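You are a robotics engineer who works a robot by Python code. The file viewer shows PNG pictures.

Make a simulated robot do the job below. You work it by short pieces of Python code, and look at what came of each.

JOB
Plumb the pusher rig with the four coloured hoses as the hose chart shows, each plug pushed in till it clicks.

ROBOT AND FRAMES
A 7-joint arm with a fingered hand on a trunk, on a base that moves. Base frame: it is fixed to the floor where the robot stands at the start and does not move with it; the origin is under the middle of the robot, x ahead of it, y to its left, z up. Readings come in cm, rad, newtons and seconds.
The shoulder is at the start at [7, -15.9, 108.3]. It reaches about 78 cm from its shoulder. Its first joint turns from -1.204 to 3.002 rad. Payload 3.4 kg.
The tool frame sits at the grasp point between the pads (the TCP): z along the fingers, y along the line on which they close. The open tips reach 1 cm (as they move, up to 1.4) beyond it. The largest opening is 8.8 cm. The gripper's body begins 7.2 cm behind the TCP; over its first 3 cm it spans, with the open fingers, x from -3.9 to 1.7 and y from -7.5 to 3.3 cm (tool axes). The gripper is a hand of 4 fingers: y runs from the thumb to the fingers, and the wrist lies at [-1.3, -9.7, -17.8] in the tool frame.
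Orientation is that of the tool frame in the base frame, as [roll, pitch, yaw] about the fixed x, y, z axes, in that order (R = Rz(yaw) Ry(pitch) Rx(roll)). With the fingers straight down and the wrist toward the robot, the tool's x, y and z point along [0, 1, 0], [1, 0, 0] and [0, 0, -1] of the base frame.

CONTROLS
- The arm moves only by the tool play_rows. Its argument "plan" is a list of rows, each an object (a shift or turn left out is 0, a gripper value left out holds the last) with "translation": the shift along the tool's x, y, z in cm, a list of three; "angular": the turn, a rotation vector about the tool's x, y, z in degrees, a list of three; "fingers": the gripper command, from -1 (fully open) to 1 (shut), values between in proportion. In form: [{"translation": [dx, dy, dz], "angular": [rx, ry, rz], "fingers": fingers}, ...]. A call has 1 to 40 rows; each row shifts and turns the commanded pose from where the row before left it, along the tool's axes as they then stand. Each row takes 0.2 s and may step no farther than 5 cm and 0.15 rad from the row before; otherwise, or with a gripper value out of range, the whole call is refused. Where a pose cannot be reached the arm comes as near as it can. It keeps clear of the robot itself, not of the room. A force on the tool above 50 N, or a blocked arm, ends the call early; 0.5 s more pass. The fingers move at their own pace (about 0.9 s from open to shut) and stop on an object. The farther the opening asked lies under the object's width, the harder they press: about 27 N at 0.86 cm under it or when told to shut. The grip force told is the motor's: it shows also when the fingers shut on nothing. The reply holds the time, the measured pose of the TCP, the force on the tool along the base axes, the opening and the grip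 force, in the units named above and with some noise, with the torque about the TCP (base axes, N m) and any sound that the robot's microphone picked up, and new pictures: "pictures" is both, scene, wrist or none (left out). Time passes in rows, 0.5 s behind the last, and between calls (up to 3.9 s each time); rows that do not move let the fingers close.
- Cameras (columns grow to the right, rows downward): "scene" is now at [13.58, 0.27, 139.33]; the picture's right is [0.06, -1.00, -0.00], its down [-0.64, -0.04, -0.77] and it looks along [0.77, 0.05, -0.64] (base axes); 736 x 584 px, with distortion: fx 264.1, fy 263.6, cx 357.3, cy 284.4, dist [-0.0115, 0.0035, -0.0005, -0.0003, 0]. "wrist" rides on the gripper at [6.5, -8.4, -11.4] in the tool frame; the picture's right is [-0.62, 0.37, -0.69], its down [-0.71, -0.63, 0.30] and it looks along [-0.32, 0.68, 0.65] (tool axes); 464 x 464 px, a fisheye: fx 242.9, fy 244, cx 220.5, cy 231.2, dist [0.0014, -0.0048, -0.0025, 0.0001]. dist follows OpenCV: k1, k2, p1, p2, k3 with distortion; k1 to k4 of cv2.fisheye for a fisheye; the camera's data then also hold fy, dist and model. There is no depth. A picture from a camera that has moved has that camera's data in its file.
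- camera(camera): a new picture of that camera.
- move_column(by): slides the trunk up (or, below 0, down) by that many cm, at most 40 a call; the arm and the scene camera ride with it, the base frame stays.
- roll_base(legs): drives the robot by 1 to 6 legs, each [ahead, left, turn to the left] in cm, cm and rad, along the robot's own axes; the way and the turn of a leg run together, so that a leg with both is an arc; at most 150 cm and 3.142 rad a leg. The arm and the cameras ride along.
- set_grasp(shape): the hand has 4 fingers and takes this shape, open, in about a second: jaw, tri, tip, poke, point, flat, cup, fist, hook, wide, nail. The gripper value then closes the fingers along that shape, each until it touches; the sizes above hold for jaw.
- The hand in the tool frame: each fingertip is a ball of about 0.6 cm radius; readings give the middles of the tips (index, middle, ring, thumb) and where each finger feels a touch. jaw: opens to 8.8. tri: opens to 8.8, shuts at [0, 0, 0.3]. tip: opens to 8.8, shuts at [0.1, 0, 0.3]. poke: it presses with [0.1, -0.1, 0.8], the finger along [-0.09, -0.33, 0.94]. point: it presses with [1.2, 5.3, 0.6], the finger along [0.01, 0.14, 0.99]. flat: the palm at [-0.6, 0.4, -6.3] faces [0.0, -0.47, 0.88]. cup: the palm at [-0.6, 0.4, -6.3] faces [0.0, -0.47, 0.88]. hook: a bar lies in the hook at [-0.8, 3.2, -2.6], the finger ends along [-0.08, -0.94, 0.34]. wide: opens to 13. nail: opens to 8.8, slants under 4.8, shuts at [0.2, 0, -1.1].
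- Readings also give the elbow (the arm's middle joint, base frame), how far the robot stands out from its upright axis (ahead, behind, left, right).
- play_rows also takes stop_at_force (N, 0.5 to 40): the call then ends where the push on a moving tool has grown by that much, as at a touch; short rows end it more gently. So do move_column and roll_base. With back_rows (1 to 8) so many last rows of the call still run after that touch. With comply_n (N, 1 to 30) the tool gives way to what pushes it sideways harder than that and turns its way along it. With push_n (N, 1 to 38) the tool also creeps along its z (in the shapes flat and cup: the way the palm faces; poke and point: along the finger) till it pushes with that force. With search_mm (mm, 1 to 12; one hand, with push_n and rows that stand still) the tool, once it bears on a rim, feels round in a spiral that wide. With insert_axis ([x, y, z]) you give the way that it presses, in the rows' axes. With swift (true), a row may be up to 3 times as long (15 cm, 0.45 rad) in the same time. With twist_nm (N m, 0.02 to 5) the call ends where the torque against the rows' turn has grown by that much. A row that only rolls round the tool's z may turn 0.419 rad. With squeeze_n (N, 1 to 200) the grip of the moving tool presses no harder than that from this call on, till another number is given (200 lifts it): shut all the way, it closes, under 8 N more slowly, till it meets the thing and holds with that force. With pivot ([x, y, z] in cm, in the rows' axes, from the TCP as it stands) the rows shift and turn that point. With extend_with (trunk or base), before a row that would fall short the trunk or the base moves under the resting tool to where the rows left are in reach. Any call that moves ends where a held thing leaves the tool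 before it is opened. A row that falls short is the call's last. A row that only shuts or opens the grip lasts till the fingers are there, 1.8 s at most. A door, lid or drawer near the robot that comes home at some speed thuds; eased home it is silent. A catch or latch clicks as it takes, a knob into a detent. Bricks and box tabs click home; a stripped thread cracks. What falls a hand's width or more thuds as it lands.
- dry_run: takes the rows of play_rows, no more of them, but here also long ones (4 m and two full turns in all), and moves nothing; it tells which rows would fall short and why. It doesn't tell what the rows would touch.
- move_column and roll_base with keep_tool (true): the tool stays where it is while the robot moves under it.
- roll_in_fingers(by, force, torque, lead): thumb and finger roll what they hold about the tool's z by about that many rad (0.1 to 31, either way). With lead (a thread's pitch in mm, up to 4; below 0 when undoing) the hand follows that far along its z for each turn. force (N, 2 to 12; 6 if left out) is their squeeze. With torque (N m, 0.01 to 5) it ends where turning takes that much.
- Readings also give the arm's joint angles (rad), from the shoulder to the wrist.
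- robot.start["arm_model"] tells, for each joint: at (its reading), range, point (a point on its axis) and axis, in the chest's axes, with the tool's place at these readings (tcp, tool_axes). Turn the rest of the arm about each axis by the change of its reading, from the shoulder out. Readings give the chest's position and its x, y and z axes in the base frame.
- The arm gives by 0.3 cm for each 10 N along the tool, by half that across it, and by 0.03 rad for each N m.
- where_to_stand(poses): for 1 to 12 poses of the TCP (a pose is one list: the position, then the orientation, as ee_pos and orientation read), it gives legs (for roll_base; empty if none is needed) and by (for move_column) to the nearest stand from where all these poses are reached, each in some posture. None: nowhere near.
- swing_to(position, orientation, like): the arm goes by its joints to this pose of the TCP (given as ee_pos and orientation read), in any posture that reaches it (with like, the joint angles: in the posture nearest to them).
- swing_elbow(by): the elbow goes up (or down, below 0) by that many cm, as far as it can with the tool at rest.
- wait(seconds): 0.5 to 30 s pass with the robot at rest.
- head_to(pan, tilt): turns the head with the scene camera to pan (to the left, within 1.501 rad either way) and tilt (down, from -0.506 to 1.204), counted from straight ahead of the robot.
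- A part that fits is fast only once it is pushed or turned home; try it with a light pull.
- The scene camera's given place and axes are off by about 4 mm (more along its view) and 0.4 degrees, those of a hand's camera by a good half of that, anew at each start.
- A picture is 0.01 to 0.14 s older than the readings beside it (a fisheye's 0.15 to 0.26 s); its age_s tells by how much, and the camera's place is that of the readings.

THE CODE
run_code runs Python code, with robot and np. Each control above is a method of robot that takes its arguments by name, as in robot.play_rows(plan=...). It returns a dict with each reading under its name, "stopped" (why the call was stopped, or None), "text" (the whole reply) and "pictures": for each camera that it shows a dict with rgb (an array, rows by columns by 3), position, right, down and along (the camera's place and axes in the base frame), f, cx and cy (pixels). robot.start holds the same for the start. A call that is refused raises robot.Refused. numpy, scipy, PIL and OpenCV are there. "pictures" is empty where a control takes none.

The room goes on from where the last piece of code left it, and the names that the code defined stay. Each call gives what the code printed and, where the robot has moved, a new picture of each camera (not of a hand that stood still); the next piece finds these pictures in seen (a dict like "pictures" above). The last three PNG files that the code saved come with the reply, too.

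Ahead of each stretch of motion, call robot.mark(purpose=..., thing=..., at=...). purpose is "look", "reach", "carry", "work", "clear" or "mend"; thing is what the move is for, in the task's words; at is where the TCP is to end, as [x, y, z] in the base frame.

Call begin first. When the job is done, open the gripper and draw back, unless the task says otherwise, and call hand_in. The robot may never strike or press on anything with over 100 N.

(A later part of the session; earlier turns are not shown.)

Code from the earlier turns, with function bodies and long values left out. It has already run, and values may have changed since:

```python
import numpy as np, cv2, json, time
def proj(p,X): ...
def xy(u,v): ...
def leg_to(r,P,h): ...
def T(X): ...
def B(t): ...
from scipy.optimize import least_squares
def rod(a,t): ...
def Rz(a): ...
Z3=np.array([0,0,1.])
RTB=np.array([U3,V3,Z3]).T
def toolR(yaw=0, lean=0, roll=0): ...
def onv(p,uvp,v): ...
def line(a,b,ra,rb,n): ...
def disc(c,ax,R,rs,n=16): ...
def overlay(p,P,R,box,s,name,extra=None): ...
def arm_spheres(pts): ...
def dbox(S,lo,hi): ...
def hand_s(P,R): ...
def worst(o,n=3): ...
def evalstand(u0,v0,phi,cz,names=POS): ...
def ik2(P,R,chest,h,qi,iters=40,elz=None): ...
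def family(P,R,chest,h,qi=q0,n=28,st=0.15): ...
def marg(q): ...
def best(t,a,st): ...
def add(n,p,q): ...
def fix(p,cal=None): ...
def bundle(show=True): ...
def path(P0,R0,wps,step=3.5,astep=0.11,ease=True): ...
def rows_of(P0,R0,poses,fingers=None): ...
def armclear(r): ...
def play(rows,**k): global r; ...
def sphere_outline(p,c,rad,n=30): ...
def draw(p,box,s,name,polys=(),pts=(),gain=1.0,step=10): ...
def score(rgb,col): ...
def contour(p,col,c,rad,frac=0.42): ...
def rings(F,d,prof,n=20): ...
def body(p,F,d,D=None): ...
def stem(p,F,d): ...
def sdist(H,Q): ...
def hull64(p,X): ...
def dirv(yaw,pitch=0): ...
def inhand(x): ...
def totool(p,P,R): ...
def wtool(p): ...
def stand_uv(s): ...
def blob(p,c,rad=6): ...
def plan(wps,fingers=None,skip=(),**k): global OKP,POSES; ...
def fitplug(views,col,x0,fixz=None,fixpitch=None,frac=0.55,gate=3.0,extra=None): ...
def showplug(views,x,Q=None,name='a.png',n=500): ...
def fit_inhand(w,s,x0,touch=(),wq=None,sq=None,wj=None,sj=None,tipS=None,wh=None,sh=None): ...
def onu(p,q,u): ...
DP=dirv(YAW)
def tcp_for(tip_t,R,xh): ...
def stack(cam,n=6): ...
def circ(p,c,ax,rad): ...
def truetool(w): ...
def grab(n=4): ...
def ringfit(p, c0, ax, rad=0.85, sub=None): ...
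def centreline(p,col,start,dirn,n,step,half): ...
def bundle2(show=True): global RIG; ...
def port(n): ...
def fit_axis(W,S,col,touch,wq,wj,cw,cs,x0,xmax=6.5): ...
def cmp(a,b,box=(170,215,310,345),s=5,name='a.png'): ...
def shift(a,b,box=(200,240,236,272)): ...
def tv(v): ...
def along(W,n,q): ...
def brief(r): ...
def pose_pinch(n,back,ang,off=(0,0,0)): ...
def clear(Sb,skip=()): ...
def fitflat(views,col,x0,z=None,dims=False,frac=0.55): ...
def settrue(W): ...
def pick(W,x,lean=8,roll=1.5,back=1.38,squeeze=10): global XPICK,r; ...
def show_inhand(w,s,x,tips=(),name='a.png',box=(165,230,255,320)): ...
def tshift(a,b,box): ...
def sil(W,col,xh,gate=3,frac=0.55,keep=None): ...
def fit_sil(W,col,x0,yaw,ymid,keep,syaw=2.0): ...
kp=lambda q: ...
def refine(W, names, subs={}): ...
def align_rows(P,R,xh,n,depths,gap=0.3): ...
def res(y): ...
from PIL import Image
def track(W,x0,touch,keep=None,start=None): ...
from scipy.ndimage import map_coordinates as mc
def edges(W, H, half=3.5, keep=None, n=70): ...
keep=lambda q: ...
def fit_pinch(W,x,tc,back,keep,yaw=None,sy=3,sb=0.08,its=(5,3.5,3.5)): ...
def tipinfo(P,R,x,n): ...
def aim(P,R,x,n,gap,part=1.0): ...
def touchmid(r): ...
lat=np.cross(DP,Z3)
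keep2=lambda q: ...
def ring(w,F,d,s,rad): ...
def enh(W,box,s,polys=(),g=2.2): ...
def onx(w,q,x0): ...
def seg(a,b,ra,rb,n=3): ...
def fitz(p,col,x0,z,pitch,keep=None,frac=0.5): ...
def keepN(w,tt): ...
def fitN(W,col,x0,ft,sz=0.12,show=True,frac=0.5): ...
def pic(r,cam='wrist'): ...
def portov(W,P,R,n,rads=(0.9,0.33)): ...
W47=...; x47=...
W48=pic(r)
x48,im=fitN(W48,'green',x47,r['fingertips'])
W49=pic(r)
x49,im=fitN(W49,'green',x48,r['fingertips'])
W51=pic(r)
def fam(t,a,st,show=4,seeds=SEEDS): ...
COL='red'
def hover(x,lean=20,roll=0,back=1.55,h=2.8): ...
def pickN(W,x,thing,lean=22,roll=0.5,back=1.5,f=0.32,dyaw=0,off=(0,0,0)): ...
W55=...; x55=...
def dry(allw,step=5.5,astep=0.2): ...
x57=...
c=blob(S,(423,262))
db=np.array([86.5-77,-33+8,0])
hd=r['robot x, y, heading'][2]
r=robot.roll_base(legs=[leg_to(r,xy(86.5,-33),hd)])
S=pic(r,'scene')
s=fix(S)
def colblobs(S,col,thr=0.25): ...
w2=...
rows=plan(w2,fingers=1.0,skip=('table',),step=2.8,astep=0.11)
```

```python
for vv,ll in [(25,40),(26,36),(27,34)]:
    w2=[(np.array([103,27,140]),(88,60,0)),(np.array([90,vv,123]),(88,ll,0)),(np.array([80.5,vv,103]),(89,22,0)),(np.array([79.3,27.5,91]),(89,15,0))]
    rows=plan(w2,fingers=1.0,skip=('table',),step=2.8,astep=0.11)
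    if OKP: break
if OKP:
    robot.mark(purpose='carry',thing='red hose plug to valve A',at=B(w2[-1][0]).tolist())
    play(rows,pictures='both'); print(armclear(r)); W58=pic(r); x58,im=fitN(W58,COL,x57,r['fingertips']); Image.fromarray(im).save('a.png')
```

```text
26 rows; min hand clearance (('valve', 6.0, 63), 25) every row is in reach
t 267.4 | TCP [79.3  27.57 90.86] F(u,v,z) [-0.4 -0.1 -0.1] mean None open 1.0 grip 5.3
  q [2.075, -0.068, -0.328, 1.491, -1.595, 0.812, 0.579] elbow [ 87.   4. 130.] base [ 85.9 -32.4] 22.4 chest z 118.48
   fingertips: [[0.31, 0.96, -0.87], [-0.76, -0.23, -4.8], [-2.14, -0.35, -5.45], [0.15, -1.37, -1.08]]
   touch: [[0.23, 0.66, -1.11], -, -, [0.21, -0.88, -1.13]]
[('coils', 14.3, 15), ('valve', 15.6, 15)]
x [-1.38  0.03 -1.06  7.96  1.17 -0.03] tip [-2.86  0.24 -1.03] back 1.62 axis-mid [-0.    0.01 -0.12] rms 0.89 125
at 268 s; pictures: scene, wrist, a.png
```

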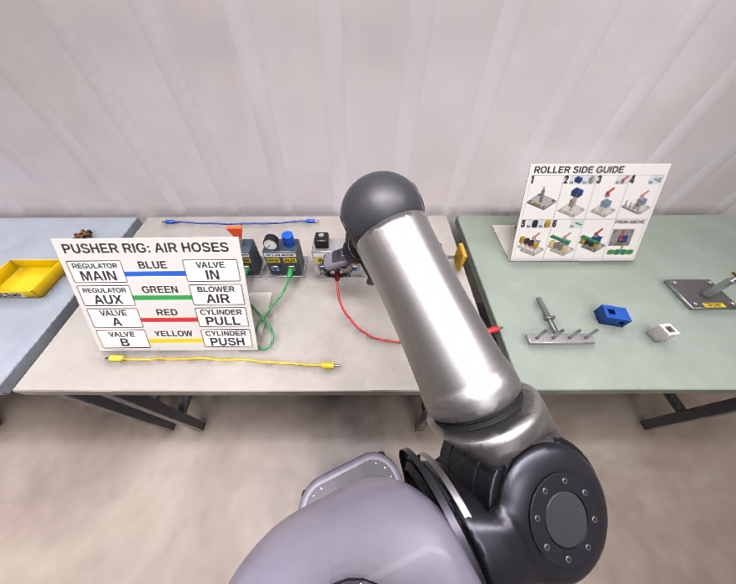

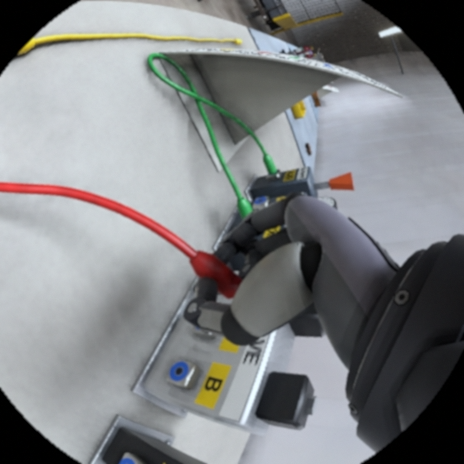

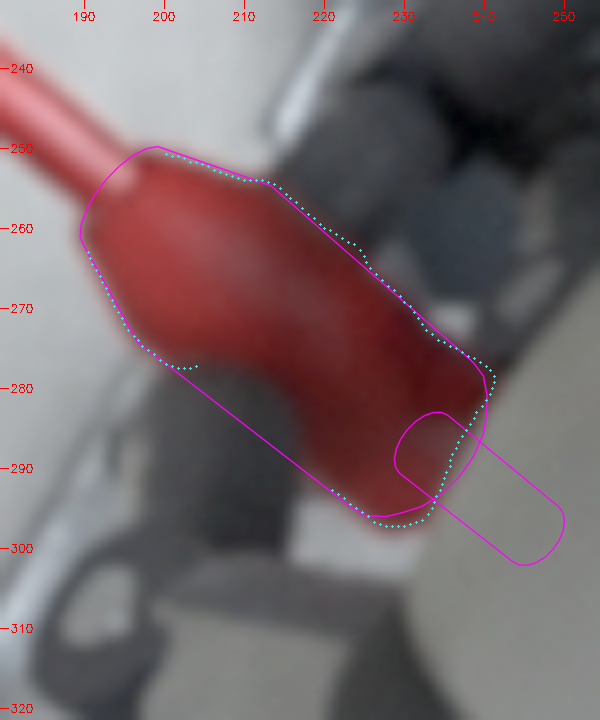

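```python
def chroma(rgb,col):
    a=np.asarray(rgb,float); R_,G_,B_=a[...,0],a[...,1],a[...,2]
    return {'green':G_-(R_+B_)/2,'red':R_-(G_+B_)/2,'blue':B_-(R_+G_)/2,'yellow':(R_+G_)/2-B_}[col]
def edges2(W,col,H,half=4,keep=None,n=90):
    img=np.asarray(W['rgb'],float); lum=img@[0.299,0.587,0.114]; ch=chroma(img,col)
    Hc=np.vstack([H,H[:1]]); L=np.r_[0,np.cumsum(np.linalg.norm(np.diff(Hc,axis=0),axis=1))]; s=np.linspace(0,L[-1],n,endpoint=False)
    f=lambda s:np.c_[np.interp(s%L[-1],L,Hc[:,0]),np.interp(s%L[-1],L,Hc[:,1])]
    Q=f(s); Tg=f(s+1)-f(s-1); N=np.c_[Tg[:,1],-Tg[:,0]]; N/=np.linalg.norm(N,axis=1)[:,None]; N*=np.sign(((Q-Q.mean(0))*N).sum(1))[:,None]
    t=np.linspace(-half,half,57); out=[]
    for q,nn in zip(Q,N):
        if keep is not None and not keep(q[None])[0]: continue
        pts=q+t[:,None]*nn; c=mc(ch,[pts[:,1],pts[:,0]],order=1); a,b=c[:8].mean(),c[-6:].mean()
        if a-b<15 or b>0.4*a: continue
        e=-half+2*half*np.clip((c-b)/(a-b),0,1).mean()
        t2=e+np.linspace(-2.2,2.2,31); p2=q+t2[:,None]*nn; v=mc(lum,[p2[:,1],p2[:,0]],order=1); a,b=v[:4].mean(),v[-4:].mean()
        if abs(a-b)>45: e=e-2.2+4.4*np.clip((v-b)/(a-b),0,1).mean()
        out.append(q+nn*e)
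    return np.array(out)
TB=np.array([[252,262],[244,275],[238,285],[234,295],[231,305],[230,312]],float)
def fitN(W,col,x0,ft,sz=0.12,its=(7,4.5,4,4),prior=None):
    w=wtool(W); x=np.array(x0[:5],float); mid=(np.array(ft[0])+np.array(ft[3]))/2; k1=keepN(w,ft[3])
    k=lambda q:k1(q)&(q[:,0]<np.interp(q[:,1],TB[:,1],TB[:,0])-2.5)
    for h in its:
        F,d=inhand(x); j=proj(w,F-d*3.38); ax=proj(w,F-d*4.4)-j; ax/=np.linalg.norm(ax)
        q=edges2(W,col,body(w,F,d),h,lambda q:k(q)&((q-j)@ax<-1.0))
        def res(x):
            F,d=inhand(x); v=mid-F; v=v-(v@d)*d
            return np.r_[sdist(body(w,F,d),q)*1.2,v[1]/0.05,v[0]/sz,v[2]/sz,prior(x) if prior else []]
        x=least_squares(res,x,loss='soft_l1',f_scale=1.0).x
    F,d=inhand(x); v=mid-F
    print('x',x.round(2),'tip',(F+1.5*d).round(2),'back %.2f'%(-(v@d)),'axis-mid',(-(v-(v@d)*d)).round(2),'rms %.2f'%np.sqrt(np.mean(sdist(body(w,F,d),q)**2)),len(q))
    return x,draw(W,(180,232,255,322),8,None,[body(w,F,d),stem(w,F,d)],q,gain=1.4)
_,i0=fitN(W55,COL,x55,[[0.32,1.0,-1.07],0,0,[0.17,-1.48,-1.21]])
x58,im=fitN(W58,COL,x58,r['fingertips'])
P,R=refine(W58,['B']); tipinfo(P,R,x58,'A')
F,d=inhand(x58); Rg=toolR(89.2-x58[3]+2,x58[4]+7,0); Pp=T(B(port('A'))-0.95*DP-Rg@(F+1.5*d))
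settrue(W58); rows=plan([(Pp+[0,-0.5,1.0],Rg),(Pp,Rg)],fingers=1.0,skip=('table',),step=1.2,astep=0.07)
if OKP:
    play(rows+[{}],pictures='wrist'); W59=pic(r); x59,im2=fitN(W59,COL,x58,r['fingertips'])
    P,R=refine(W59,['B']); tipinfo(P,R,x59,'A')
    Image.fromarray(np.hstack([i0,im,im2])).save('a.png'); draw(W59,(150,220,300,400),6,'b.png',portov(W59,P,R,'A')+portov(W59,P,R,'B')+portov(W59,P,R,'IN'),gain=1.3)
```

```text
x [-1.31 -0.27 -0.55 -2.2  22.85] tip [-2.7  -0.32  0.03] back 1.67 axis-mid [-0.03  0.03 -0.06] rms 0.23 53
x [-1.41 -0.18 -1.38  0.67 -9.47] tip [-2.89 -0.17 -1.63] back 1.69 axis-mid [ 0.02  0.   -0.13] rms 0.26 49
pose correction [-0.048 -0.021 -0.012] [array([-0. ,  0.9])]
tip: right 0.29, along -3.60, up 6.21 | yaw 89.8 pitch 24.7
7 rows; min hand clearance (('fA', 1.1, 63), 6) every row is in reach
t 269.7 | TCP [78.84 29.66 85.47] F(u,v,z) [-0.2 -0.6 -0.5] mean None open 1.07 grip 4.5
  q [1.663, 0.026, -0.443, 0.81, -1.864, 1.134, 1.168] elbow [ 89.   7. 119.] base [ 85.9 -32.4] 22.4 chest z 118.48
   fingertips: [[0.31, 1.02, -1.13], [-0.76, -0.23, -4.8], [-2.14, -0.35, -5.45], [0.23, -1.46, -1.12]]
   touch: [[0.16, 0.58, -1.12], -, -, [0.21, -0.98, -1.19]]
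x [-1.42 -0.16 -1.41  2.59 -7.96] tip [-2.9  -0.09 -1.61] back 1.71 axis-mid [ 0.01 -0.01 -0.04] rms 0.41 50
pose correction [-0.114 -0.049 -0.012] [array([-0. ,  2.5])]
tip: right -0.35, along -0.85, up -0.07 | yaw 93.1 pitch 5.4
at 270 s; pictures: scene, wrist, a.png, b.png
```

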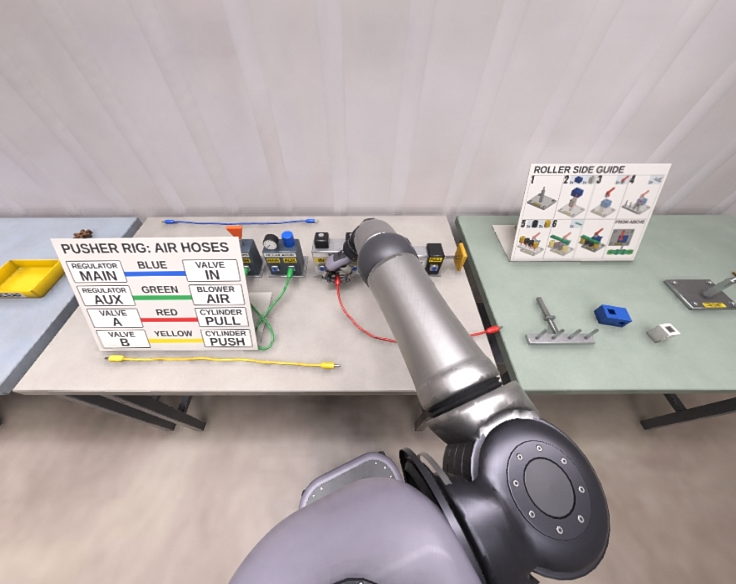

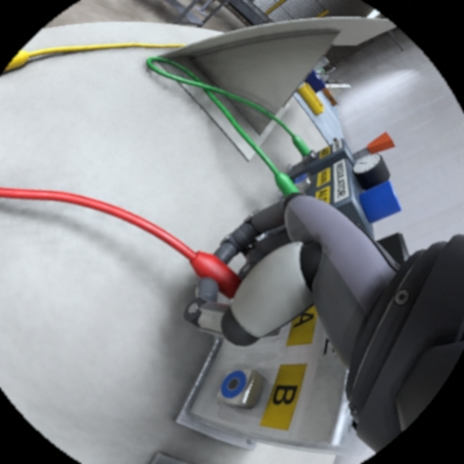

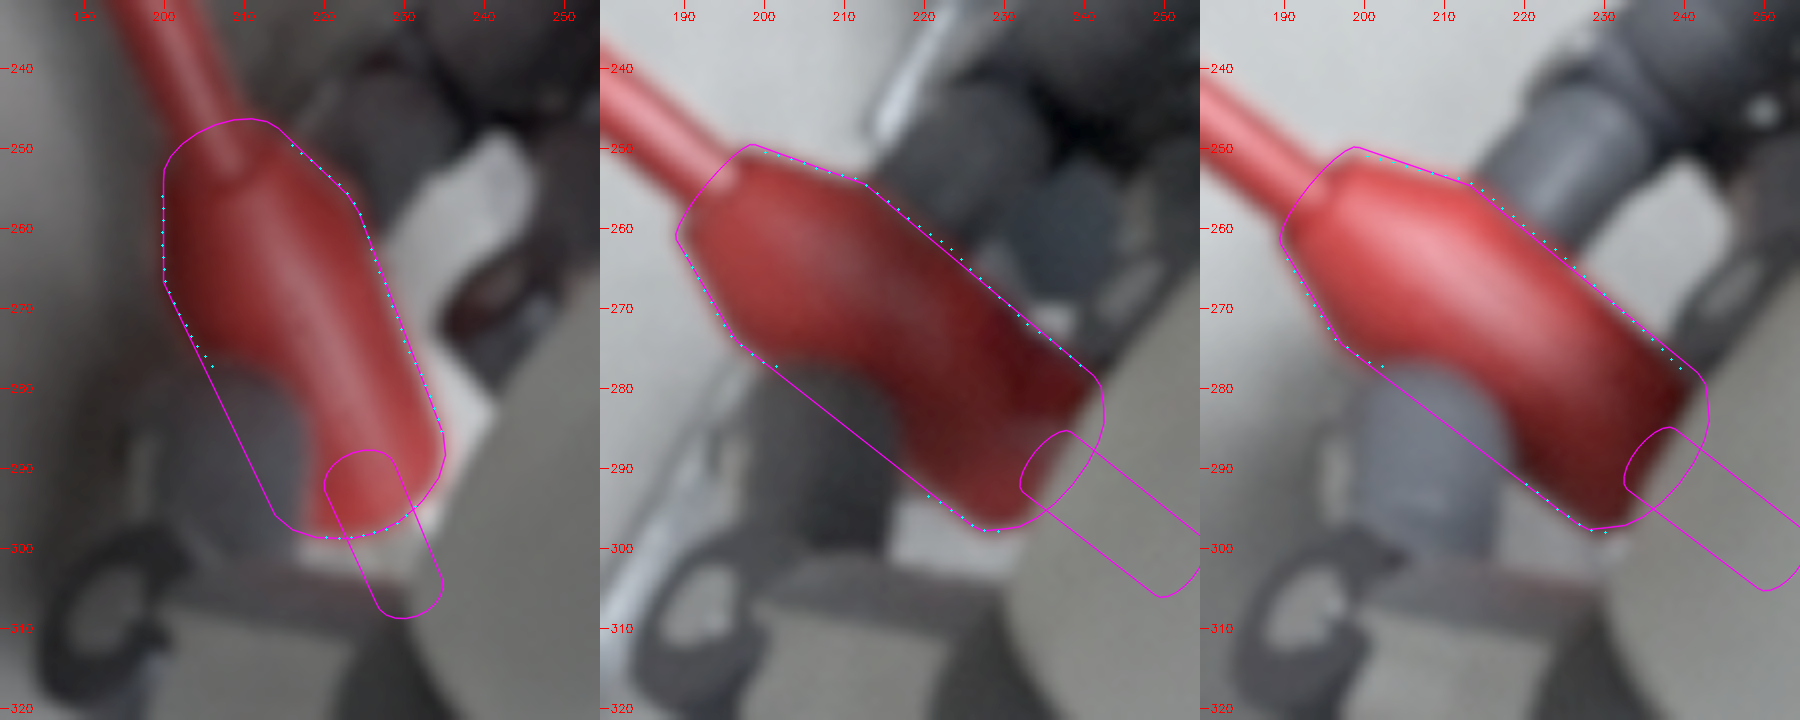

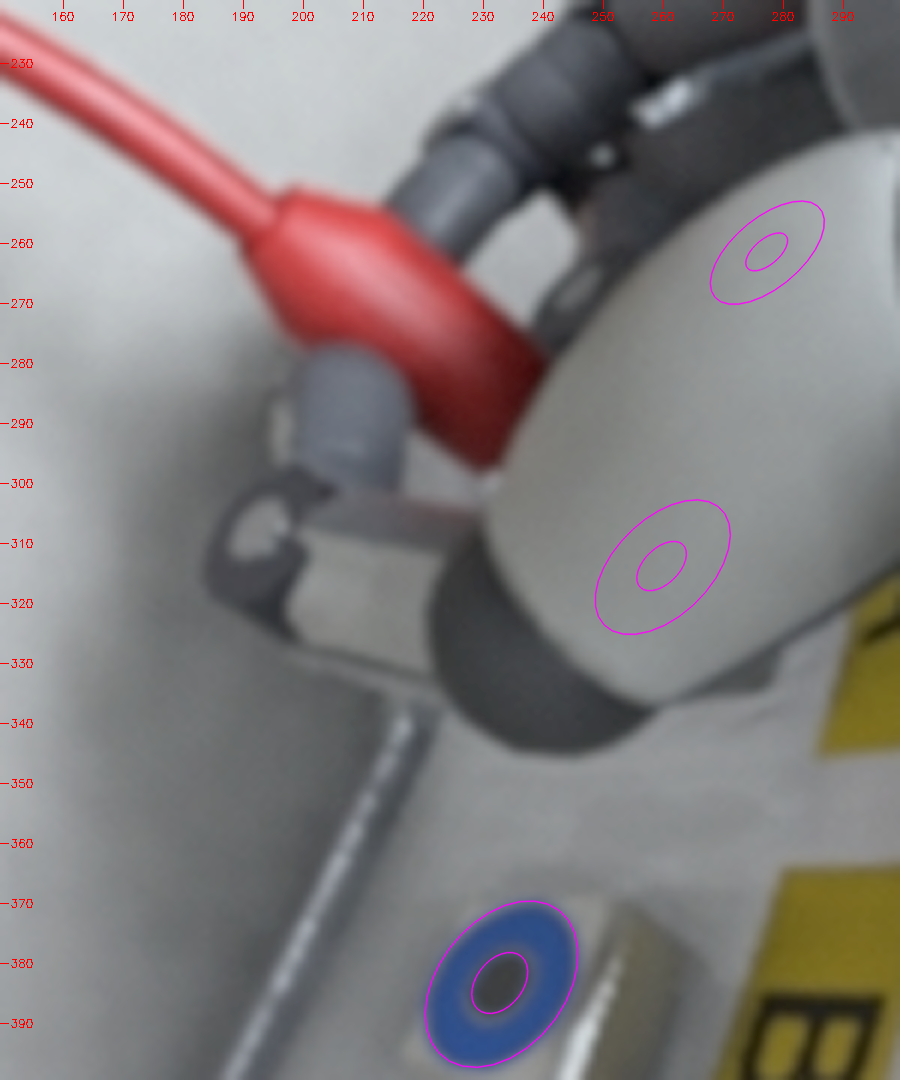

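```python
def feed(P,R,x,n,depth,dlean=0,stop=2.5,adj=(0,0),gap=0.35,thing=None):
    F,d=inhand(x); tip=F+1.5*d; Rn=rod(lat,np.radians(dlean))@R
    m=B(port(n))-0.1*DP+lat*adj[0]+Z3*adj[1]
    ss=np.r_[-gap,np.linspace(-gap+0.15,depth,int(np.ceil((depth+gap-0.15)/0.16))+1)]
    poses=[(m+s*DP-Rn@tip,Rn) for s in ss]
    print(worst(clear(hand_s(*poses[-1]),('table',)),3))
    rows=rows_of(P,R,poses,1.0)+[{}]
    txt=robot.dry_run(plan=rows)['text']
    if not txt.startswith('every'): print(txt); return False
    robot.mark(purpose='work',thing=thing or f'{COL} plug into port {n}',at=poses[-1][0].tolist())
    play(rows,stop_at_force=stop,pictures='wrist'); return True
def look(x,n,refs,name='a.png'):
    global P,R
    W=pic(r); x2,im=fitN(W,COL,x,r['fingertips'])
    P,R=refine(W,refs) if refs else W['tool']; e=tipinfo(P,R,x2,n)
    Image.fromarray(np.hstack([im,draw(W,(180,232,255,322),8,None,portov(W,P,R,n),gain=1.4)])).save(name); return W,x2,e
feed(P,R,x59,'A',0.5,dlean=2)
W60,x60,e=look(x59,'A',['B'])
```

```text
[('fA', -0.1, 64), ('valve', 0.2, 38), ('fIN', 0.6, 62)]
t 272.1 | TCP [79.27 31.   85.43] F(u,v,z) [-0.5 -1.2  0.9] mean None open 1.07 grip 6.3
  q [1.635, 0.045, -0.452, 0.744, -1.862, 1.129, 1.171] elbow [ 90.   7. 118.] base [ 85.9 -32.4] 22.4 chest z 118.48
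   fingertips: [[0.31, 1.02, -1.13], [-0.83, -0.23, -4.93], [-2.14, -0.28, -5.49], [0.23, -1.46, -1.12]]
   touch: [[0.19, 0.61, -1.13], -, [-2.81, 1.14, -2.71], [0.14, -0.98, -1.11]]
   stopped in row 8: the force on the tool changed by as much as was asked; the commanded pose now lies on the row's line, as far along as the tool got
x [-1.4  -0.13 -1.36  3.28 -5.94] tip [-2.89 -0.04 -1.52] back 1.69 axis-mid [ 0.01 -0.   -0.06] rms 0.38 49
pose correction [-0.085 -0.004  0.026] [array([-1. ,  1.6])]
tip: right -0.02, along 0.30, up -0.03 | yaw 93.8 pitch 5.3
at 272 s; pictures: scene, wrist, a.png
```

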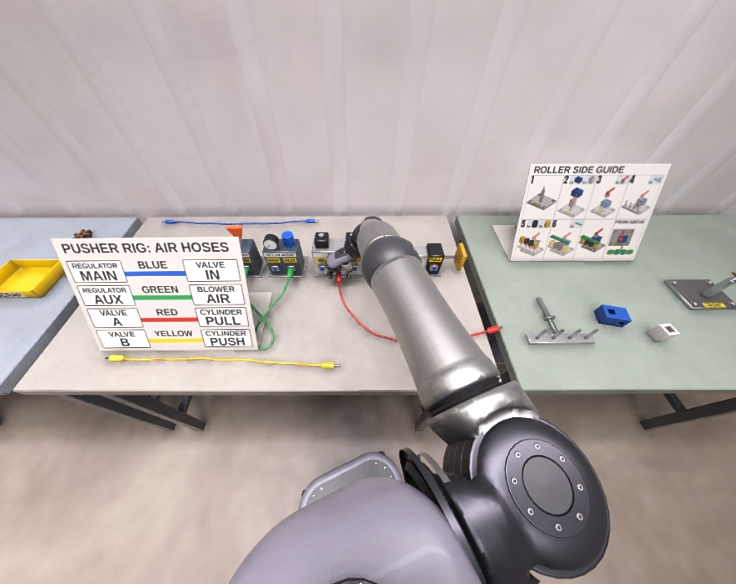

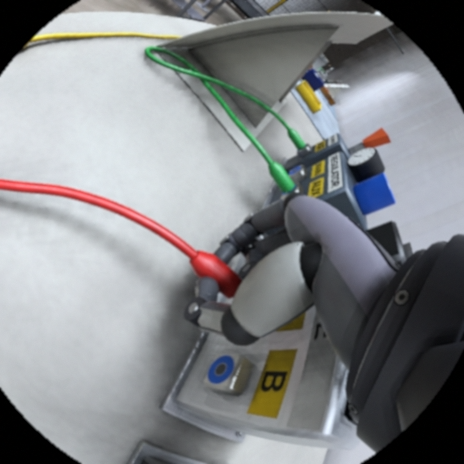

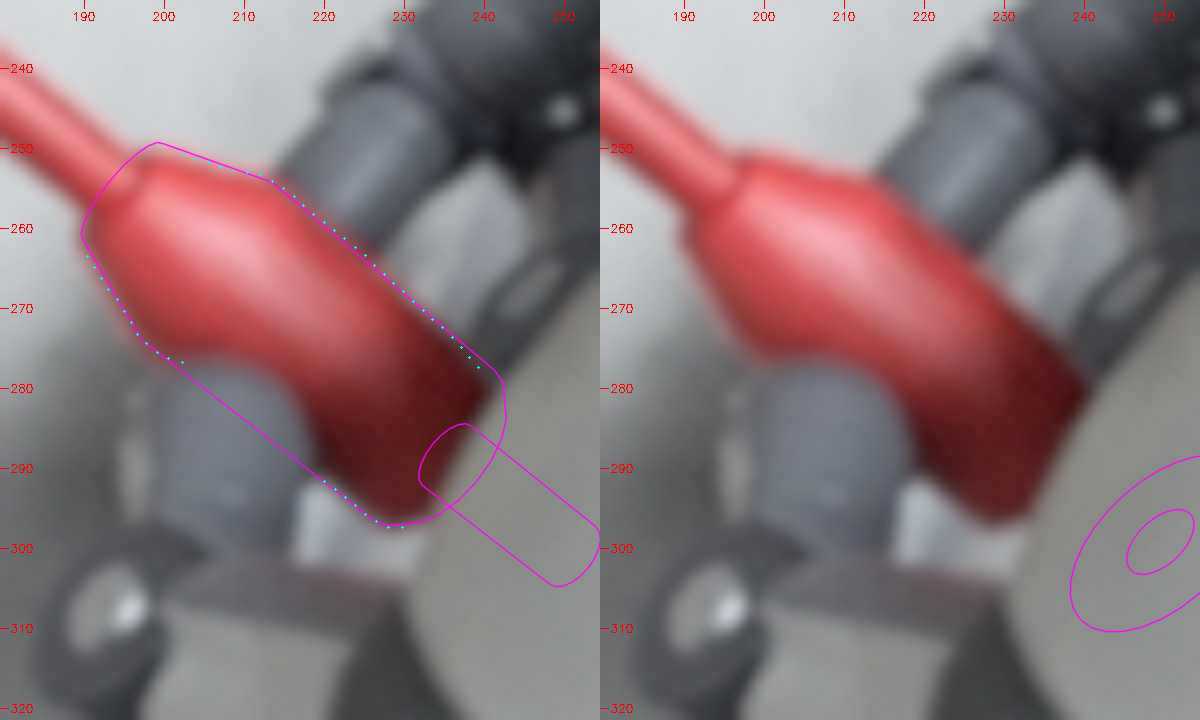

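```python
F,d=inhand(x60); tip=F+1.5*d; tw=P+R@tip; dw=R@d
poses=[]
for a,s in [(5,0),(10,0.04),(12,0.16),(12,0.3),(12,0.44)]:
    Rn=rod(dw,np.radians(a))@R; poses.append((tw+s*DP-Rn@tip,Rn))
print(RTB.T@(poses[-1][1]@np.array([-1.3,-9.7,-17.8])),RTB.T@(R@np.array([-1.3,-9.7,-17.8])),worst(clear(hand_s(*poses[-1]),('table',)),3))
rows=rows_of(P,R,poses,1.0)+[{}]
if robot.dry_run(plan=rows)['text'].startswith('every'):
    play(rows,stop_at_force=2.8,pictures='wrist'); W61,x61,e=look(x60,'A',['B'])
```

```text
[13.092  2.015 15.4  ] [ 9.66   1.566 17.8  ] [('fA', -0.2, 64), ('valve', -0.1, 38), ('coils', 0.2, 10)]
t 273.7 | TCP [78.99 31.03 85.55] F(u,v,z) [-0.  -1.7 -0.7] mean None open 1.08 grip 7.6
  q [1.553, 0.157, -0.358, 0.627, -1.782, 1.239, 1.086] elbow [ 93.   7. 115.] base [ 85.9 -32.4] 22.4 chest z 118.48
   fingertips: [[0.31, 1.02, -1.13], [-0.83, -0.23, -4.93], [-2.14, -0.28, -5.49], [0.23, -1.46, -1.12]]
   touch: [[0.31, 0.65, -1.16], -, -, [0.25, -0.89, -1.12]]
   stopped in row 5: the force on the tool changed by as much as was asked; the commanded pose now lies on the row's line, as far along as the tool got
x [-1.29 -0.13 -1.38  3.87 -5.64] tip [-2.78 -0.03 -1.53] back 1.58 axis-mid [ 0.01 -0.02 -0.1 ] rms 0.46 52
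pose correction [ 0.033 -0.01  -0.033] [array([ 0.9, -0.6])]
tip: right -0.07, along 0.34, up -0.04 | yaw 94.5 pitch 5.1
at 274 s; pictures: scene, wrist, a.png
```

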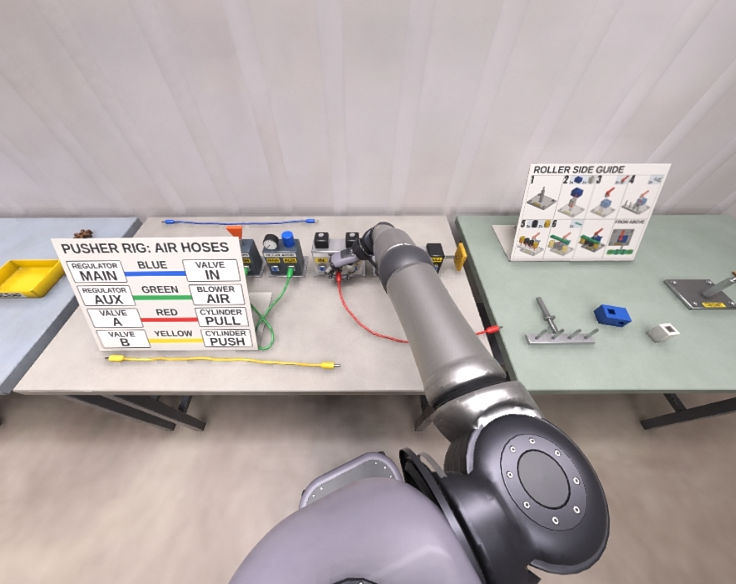

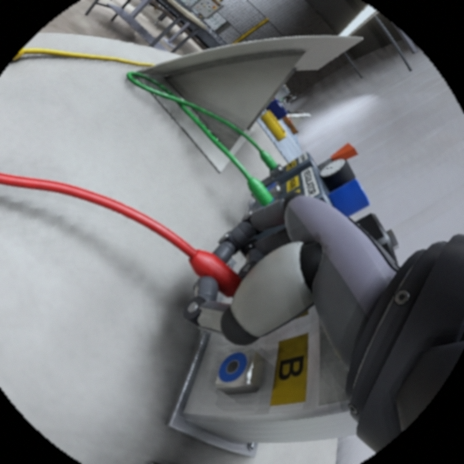

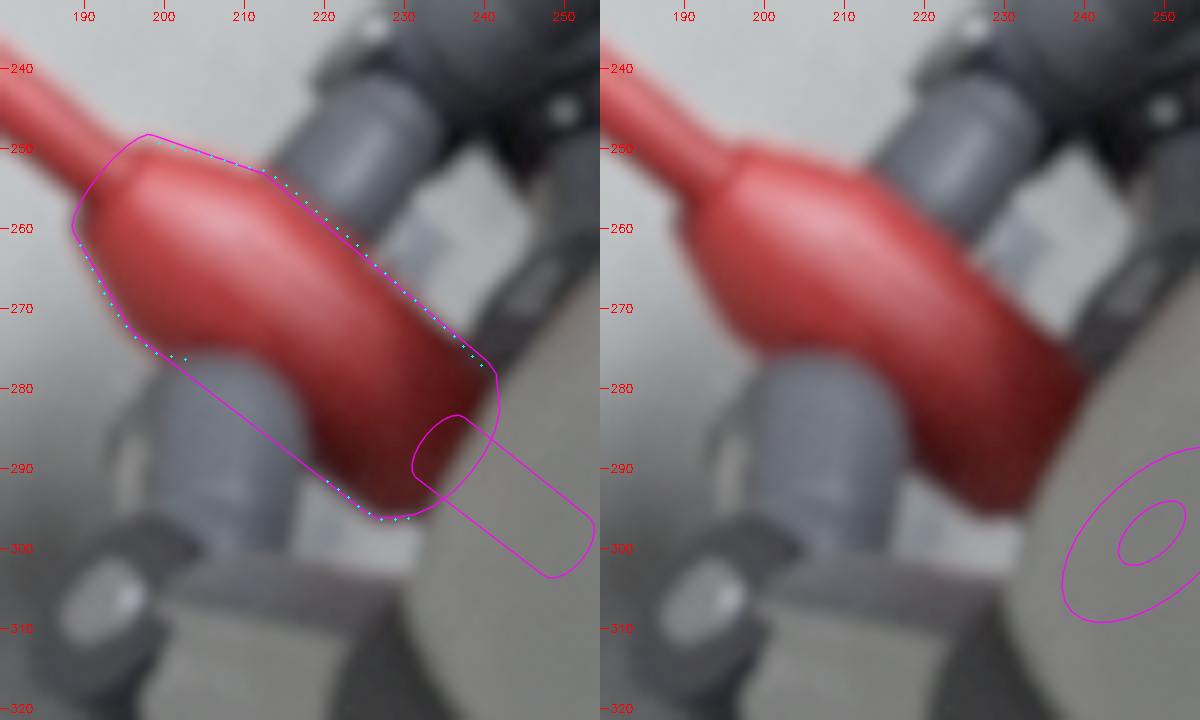

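```python
ims=[]
for W,x0,ft in [(W47,x47,[[0.3,0.98,-1.11],0,0,[0.22,-1.37,-1.2]]),(W48,x48,[[0.3,0.98,-1.11],0,0,[0.22,-1.37,-1.2]]),(W49,x49,[[0.28,0.99,-1.07],0,0,[0.19,-1.25,-1.25]]),(W51,x49,[[0.25,0.93,-1.03],0,0,[0.1,-1.2,-1.19]])]:
    x,im=fitN(W,'green',x0,ft); Pq,Rq=refine(W,['MAIN']); tipinfo(Pq,Rq,x,'AIR'); ims.append(im[:,:480])
Image.fromarray(np.hstack(ims)).save('a.png')
S=seen['scene']; draw(S,(315,245,365,295),18,'b.png',gain=1.3);
```

```text
x [-1.17 -0.03 -0.48  8.56 24.18] tip [-2.53  0.18  0.13] back 1.59 axis-mid [ 0.   -0.05  0.03] rms 0.22 55
pose correction [0.169 0.03  0.166] [array([-3.8, -3.2])]
tip: right -0.18, along -0.81, up 0.24 | yaw 92.0 pitch 6.4
x [-1.18 -0.14 -0.35  3.62 27.74] tip [-2.5  -0.06  0.35] back 1.65 axis-mid [ 0.02 -0.04  0.04] rms 0.19 54
pose correction [0.102 0.009 0.036] [array([-0.9, -2.1])]
tip: right 0.03, along 0.77, up -0.03 | yaw 89.0 pitch 1.4
x [-1.04 -0.18 -0.62 -1.48 25.31] tip [-2.4  -0.21  0.02] back 1.38 axis-mid [-0.02 -0.01 -0.05] rms 0.18 56
pose correction [0.024 0.023 0.116] [array([-2.9, -0.4])]
tip: right 0.12, along 1.40, up -0.07 | yaw 83.9 pitch 1.7
x [-1.16 -0.1  -0.54  1.4  27.17] tip [-2.49 -0.07  0.15] back 1.45 axis-mid [-0.05  0.   -0.09] rms 0.28 56
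pose correction [0.001 0.022 0.112] [array([-2.8,  0.1])]
tip: right 0.06, along 1.71, up 0.01 | yaw 86.6 pitch 1.2
at 274 s; pictures: a.png, b.png
```

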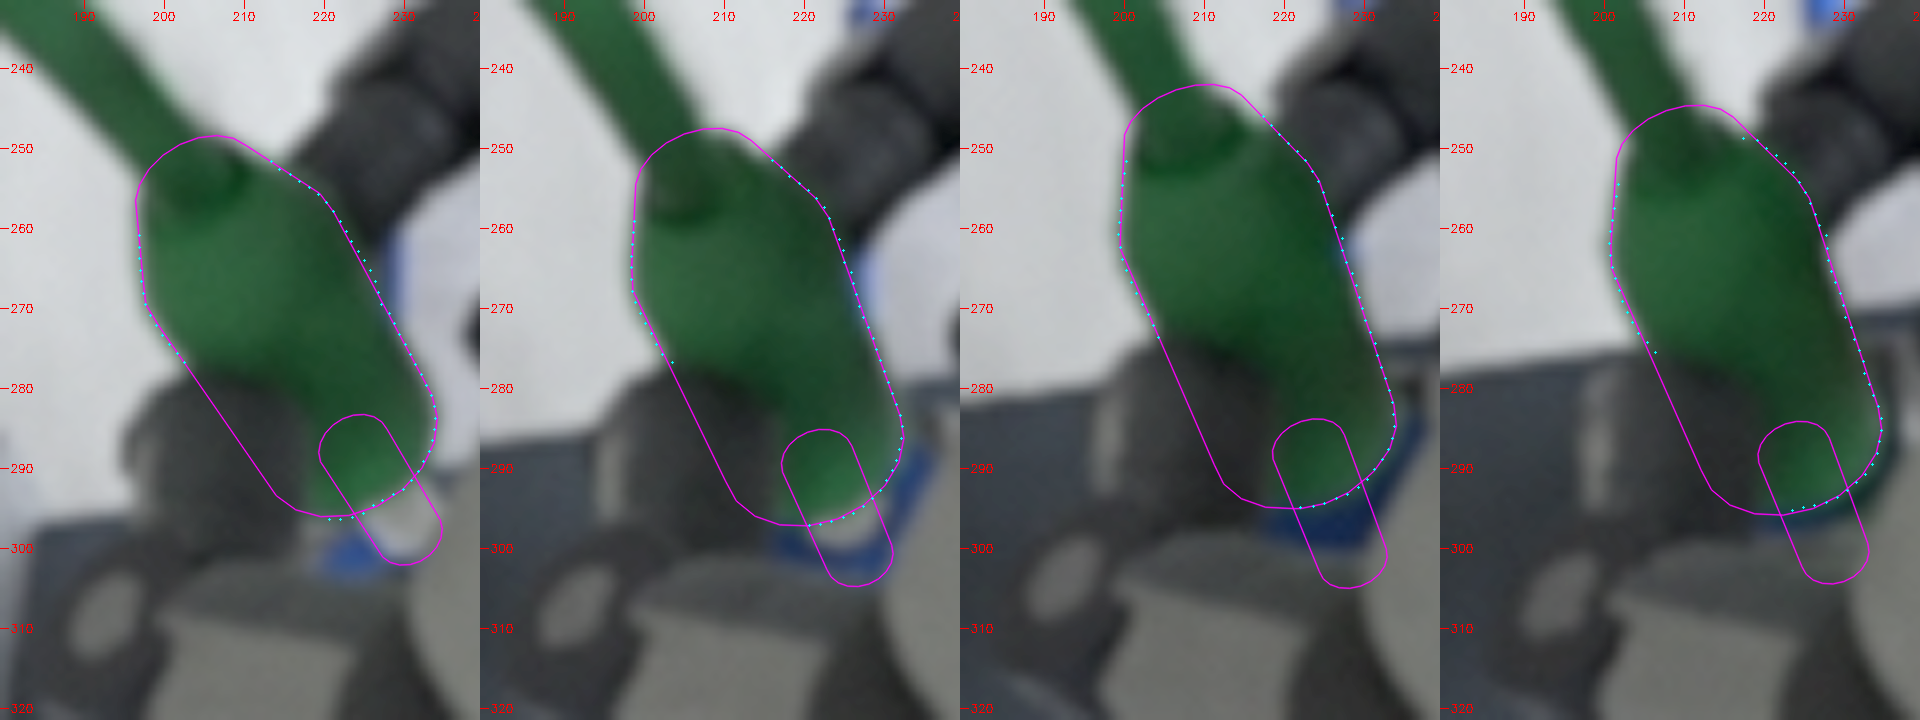

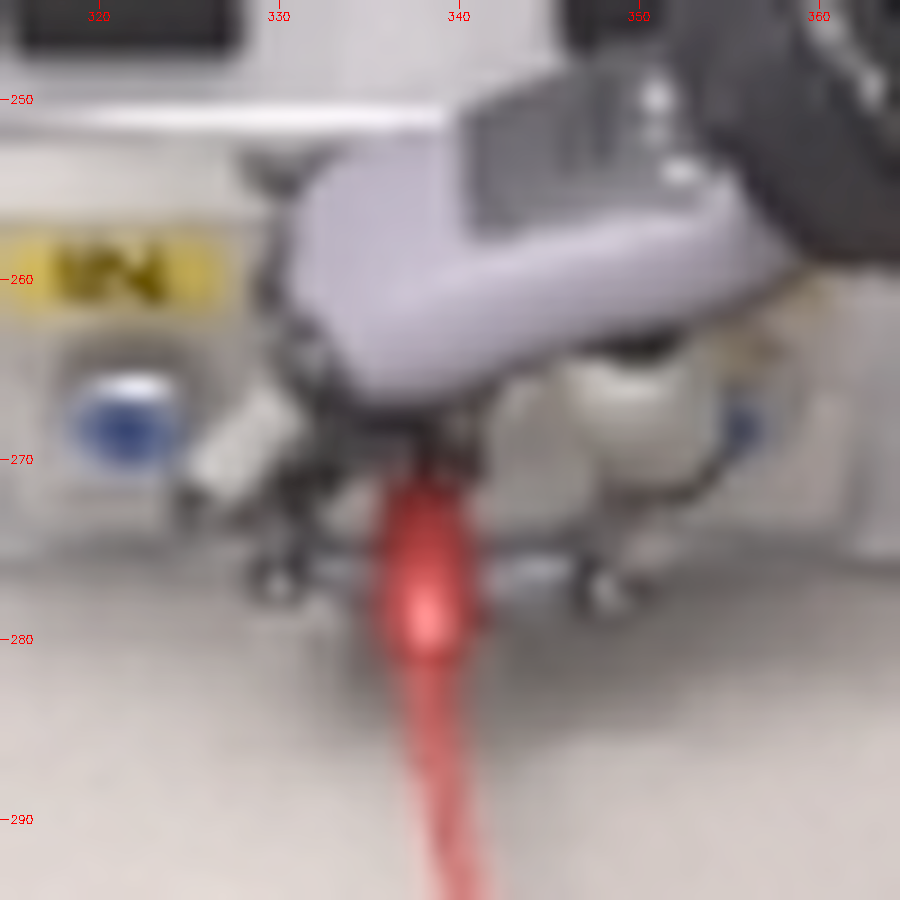

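```python
S61=stack('scene',4); s=fix(S61)
def cent(img,c,rad):
    x0,y0=int(round(c[0])),int(round(c[1])); yy,xx=np.mgrid[y0-rad:y0+rad+1,x0-rad:x0+rad+1]; v=np.clip(img[yy,xx]-0.3*img[yy,xx].max(),0,None); return np.array([(v*xx).sum(),(v*yy).sum()])/v.sum()
cb=chroma(S61['rgb'],'blue'); offs=[]
for n in ('IN','PUSH','PULL'):
    pq=proj(s,B(port(n))); c=cent(cb,pq,4); print(n,pq.round(2),c.round(2),(c-pq).round(2))
cr=chroma(S61['rgb'],'red')
axp=proj(s,B(port('A'))-np.linspace(0,7,71)[:,None]*DP)
F,d=inhand(x61); pl=proj(s,P+(F-np.linspace(-1.5,4,56)[:,None]*d)@R.T)
for y in range(271,286,1):
    v=np.clip(cr[y,331:347]-8,0,None); xc=(v*np.arange(331,347)).sum()/v.sum()
    print(y,round(xc,2),'axis',np.interp(y,axp[:,1],axp[:,0]).round(2),'fit',np.interp(y,pl[:,1],pl[:,0]).round(2),round(v.sum()))
print(pl[[0,15,41,49]],'px/cm',np.linalg.norm(proj(s,B(port('A'))+lat)-axp[0]))
```

```text
IN [321.59 268.9 ] [321.49 268.54] [-0.11 -0.36]
PUSH [384.89 268.69] [386.2  268.22] [ 1.31 -0.48]
PULL [433.74 268.54] [435.63 267.83] [ 1.89 -0.7 ]
271 338.11 axis 337.62 fit 337.74 123
272 338.08 axis 337.56 fit 337.81 251
273 338.13 axis 337.5 fit 337.88 367
274 338.19 axis 337.44 fit 337.94 439
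275 338.21 axis 337.38 fit 338.01 490
276 338.21 axis 337.32 fit 338.08 544
277 338.2 axis 337.26 fit 338.15 595
278 338.17 axis 337.2 fit 338.22 624
279 338.17 axis 337.14 fit 338.28 610
280 338.16 axis 337.08 fit 338.35 541
281 338.16 axis 337.02 fit 338.42 448
282 338.18 axis 336.96 fit 338.49 371
283 338.25 axis 336.9 fit 338.56 334
284 338.39 axis 336.85 fit 338.57 331
285 338.52 axis 336.79 fit 338.57 340
[[337.562 268.356]
 [337.828 272.281]
 [338.303 279.277]
 [338.452 281.481]] px/cm 3.2565503319664786
at 274 s; pictures: none, as the robot has not moved
```

```python
play([{'translation':tv([0,0,-0.1])},{'translation':tv([0,0.06,-0.11])},{},{},{}],pictures='wrist')
W62,x62,e=look(x61,'A',['B'])
```

```text
t 274.8 | TCP [78.86 31.07 85.46] F(u,v,z) [ 0.1 -3.2 -0.2] mean [-0.2 -3.9  1. ] open 1.01 grip 10.7
  q [1.543, 0.159, -0.358, 0.611, -1.782, 1.239, 1.091] elbow [ 93.   7. 115.] base [ 85.9 -32.4] 22.4 chest z 118.54
   fingertips: [[0.3, 0.92, -1.13], [-0.83, -0.23, -4.93], [-2.1, -0.38, -5.51], [0.24, -1.29, -1.18]]
   touch: [[0.33, 0.67, -1.09], -, [-2.73, 1.34, -2.51], [0.24, -0.87, -1.27]]
x [-1.3  -0.11 -1.43  3.8  -6.71] tip [-2.79 -0.01 -1.61] back 1.60 axis-mid [ 0.01 -0.03 -0.09] rms 0.44 49
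pose correction [-0.024 -0.024 -0.009] [array([0.4, 0.7])]
tip: right -0.12, along 0.38, up -0.08 | yaw 94.4 pitch 6.2
at 275 s; pictures: scene, wrist, a.png
```

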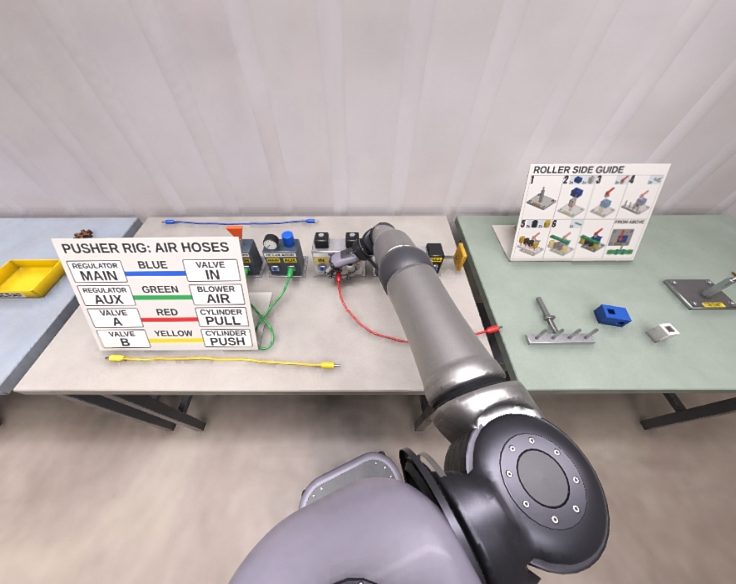

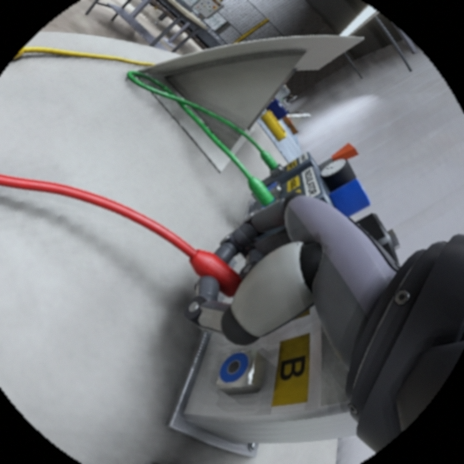

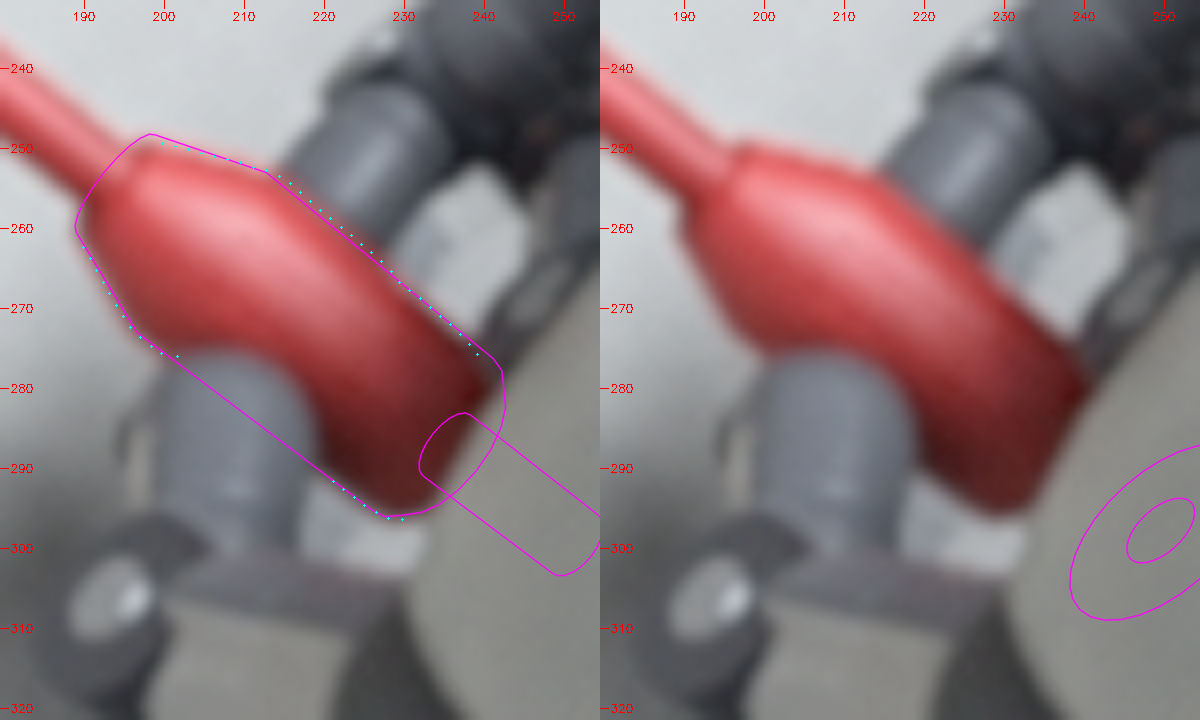

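```python
play([{'translation':tv([0,0,0.15])},{'translation':tv([0,0,0.15])},{'translation':tv([0,0,0.15])},{},{},{}],pictures='wrist')
W63,x63,e=look(x62,'A',['B'])
```

```text
t 276.1 | TCP [78.94 31.11 85.72] F(u,v,z) [-0.1 -3.  -1.2] mean [-0.1 -3.7 -0.6] open 1.01 grip 11.1
  q [1.553, 0.157, -0.361, 0.623, -1.784, 1.243, 1.091] elbow [ 93.   7. 116.] base [ 85.9 -32.4] 22.4 chest z 118.54
   fingertips: [[0.3, 0.92, -1.13], [-0.83, -0.23, -4.93], [-2.1, -0.38, -5.51], [0.24, -1.29, -1.18]]
   touch: [[0.36, 0.62, -1.09], -, -, [0.18, -0.82, -1.14]]
x [-1.31 -0.17 -1.35  1.72 -4.56] tip [-2.8  -0.13 -1.47] back 1.59 axis-mid [ 0.   -0.03 -0.07] rms 0.37 48
pose correction [-0.147 -0.089  0.008] [array([0.4, 3.7])]
tip: right 0.05, along 0.36, up 0.08 | yaw 92.6 pitch 3.5
at 276 s; pictures: scene, wrist, a.png
```

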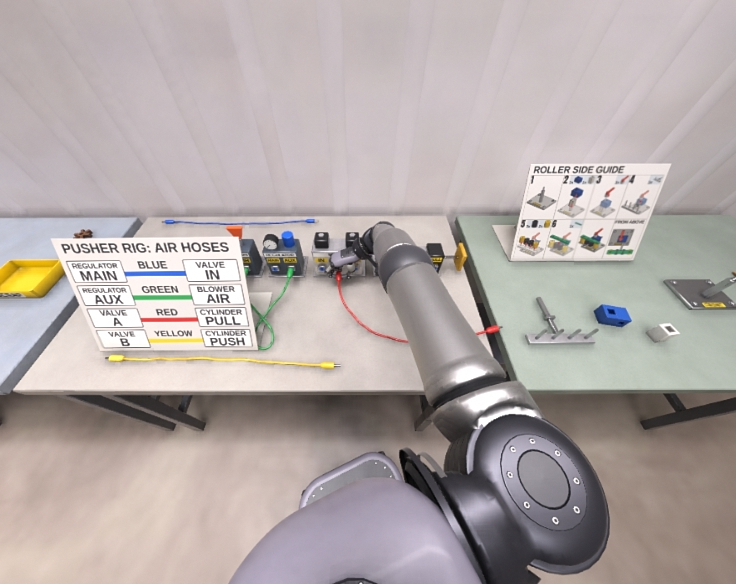

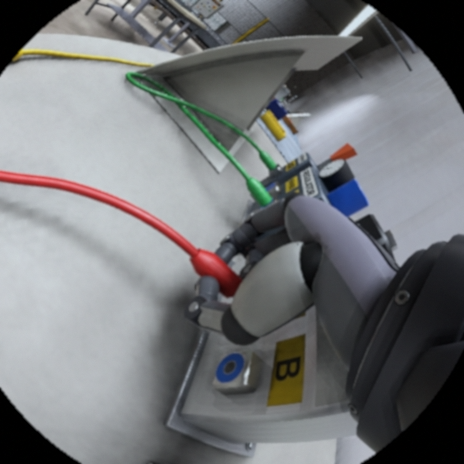

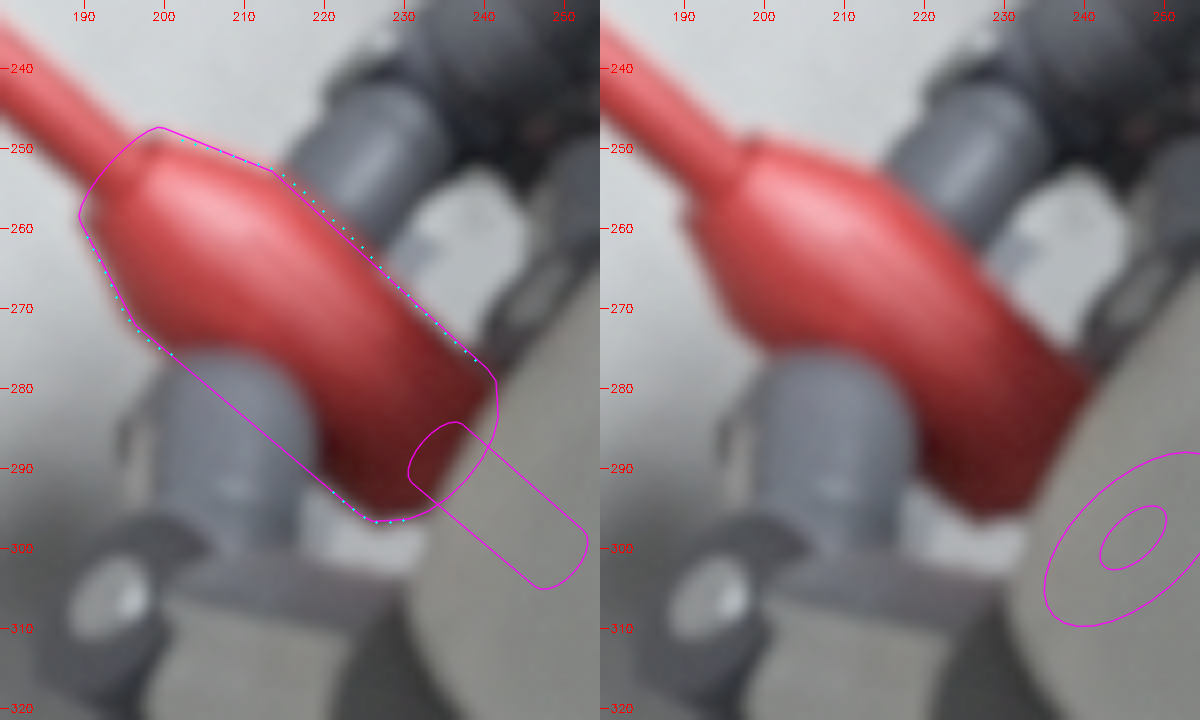

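```python
for W,t in [(W60,[-2.81,1.14,-2.71]),(W62,[-2.73,1.34,-2.51])]:
    Pq,Rq=refine(W,['B']); e=Pq+Rq@np.array(t)-B(port('A')); print('touch rel port: right %.2f along %.2f up %.2f'%(e@lat,e@DP,e[2]))
w=wtool(W63); c=R.T@(B(port('B'))-P); a=R.T@DP; lt=R.T@lat; up=R.T@Z3
sq=lambda s,h:proj(w,np.array([c+a*s+lt*h*i+up*h*j for i,j in [(-1,-1),(-1,1),(1,1),(1,-1)]]))
Image.fromarray(np.hstack([draw(W63,(200,335,275,410),10,None,portov(W63,P,R,'B')+[sq(0.2,1.1),sq(1.5,1.1)],gain=1.3),draw(W63,(200,335,275,410),10,None,gain=1.3)])).save('a.png')
```

```text
pose correction [-0.085 -0.004  0.026] [array([-1. ,  1.6])]
touch rel port: right -1.20 along 0.11 up 1.16
pose correction [-0.024 -0.024 -0.009] [array([0.4, 0.7])]
touch rel port: right -1.25 along 0.19 up 1.09
at 276 s; pictures: a.png
```

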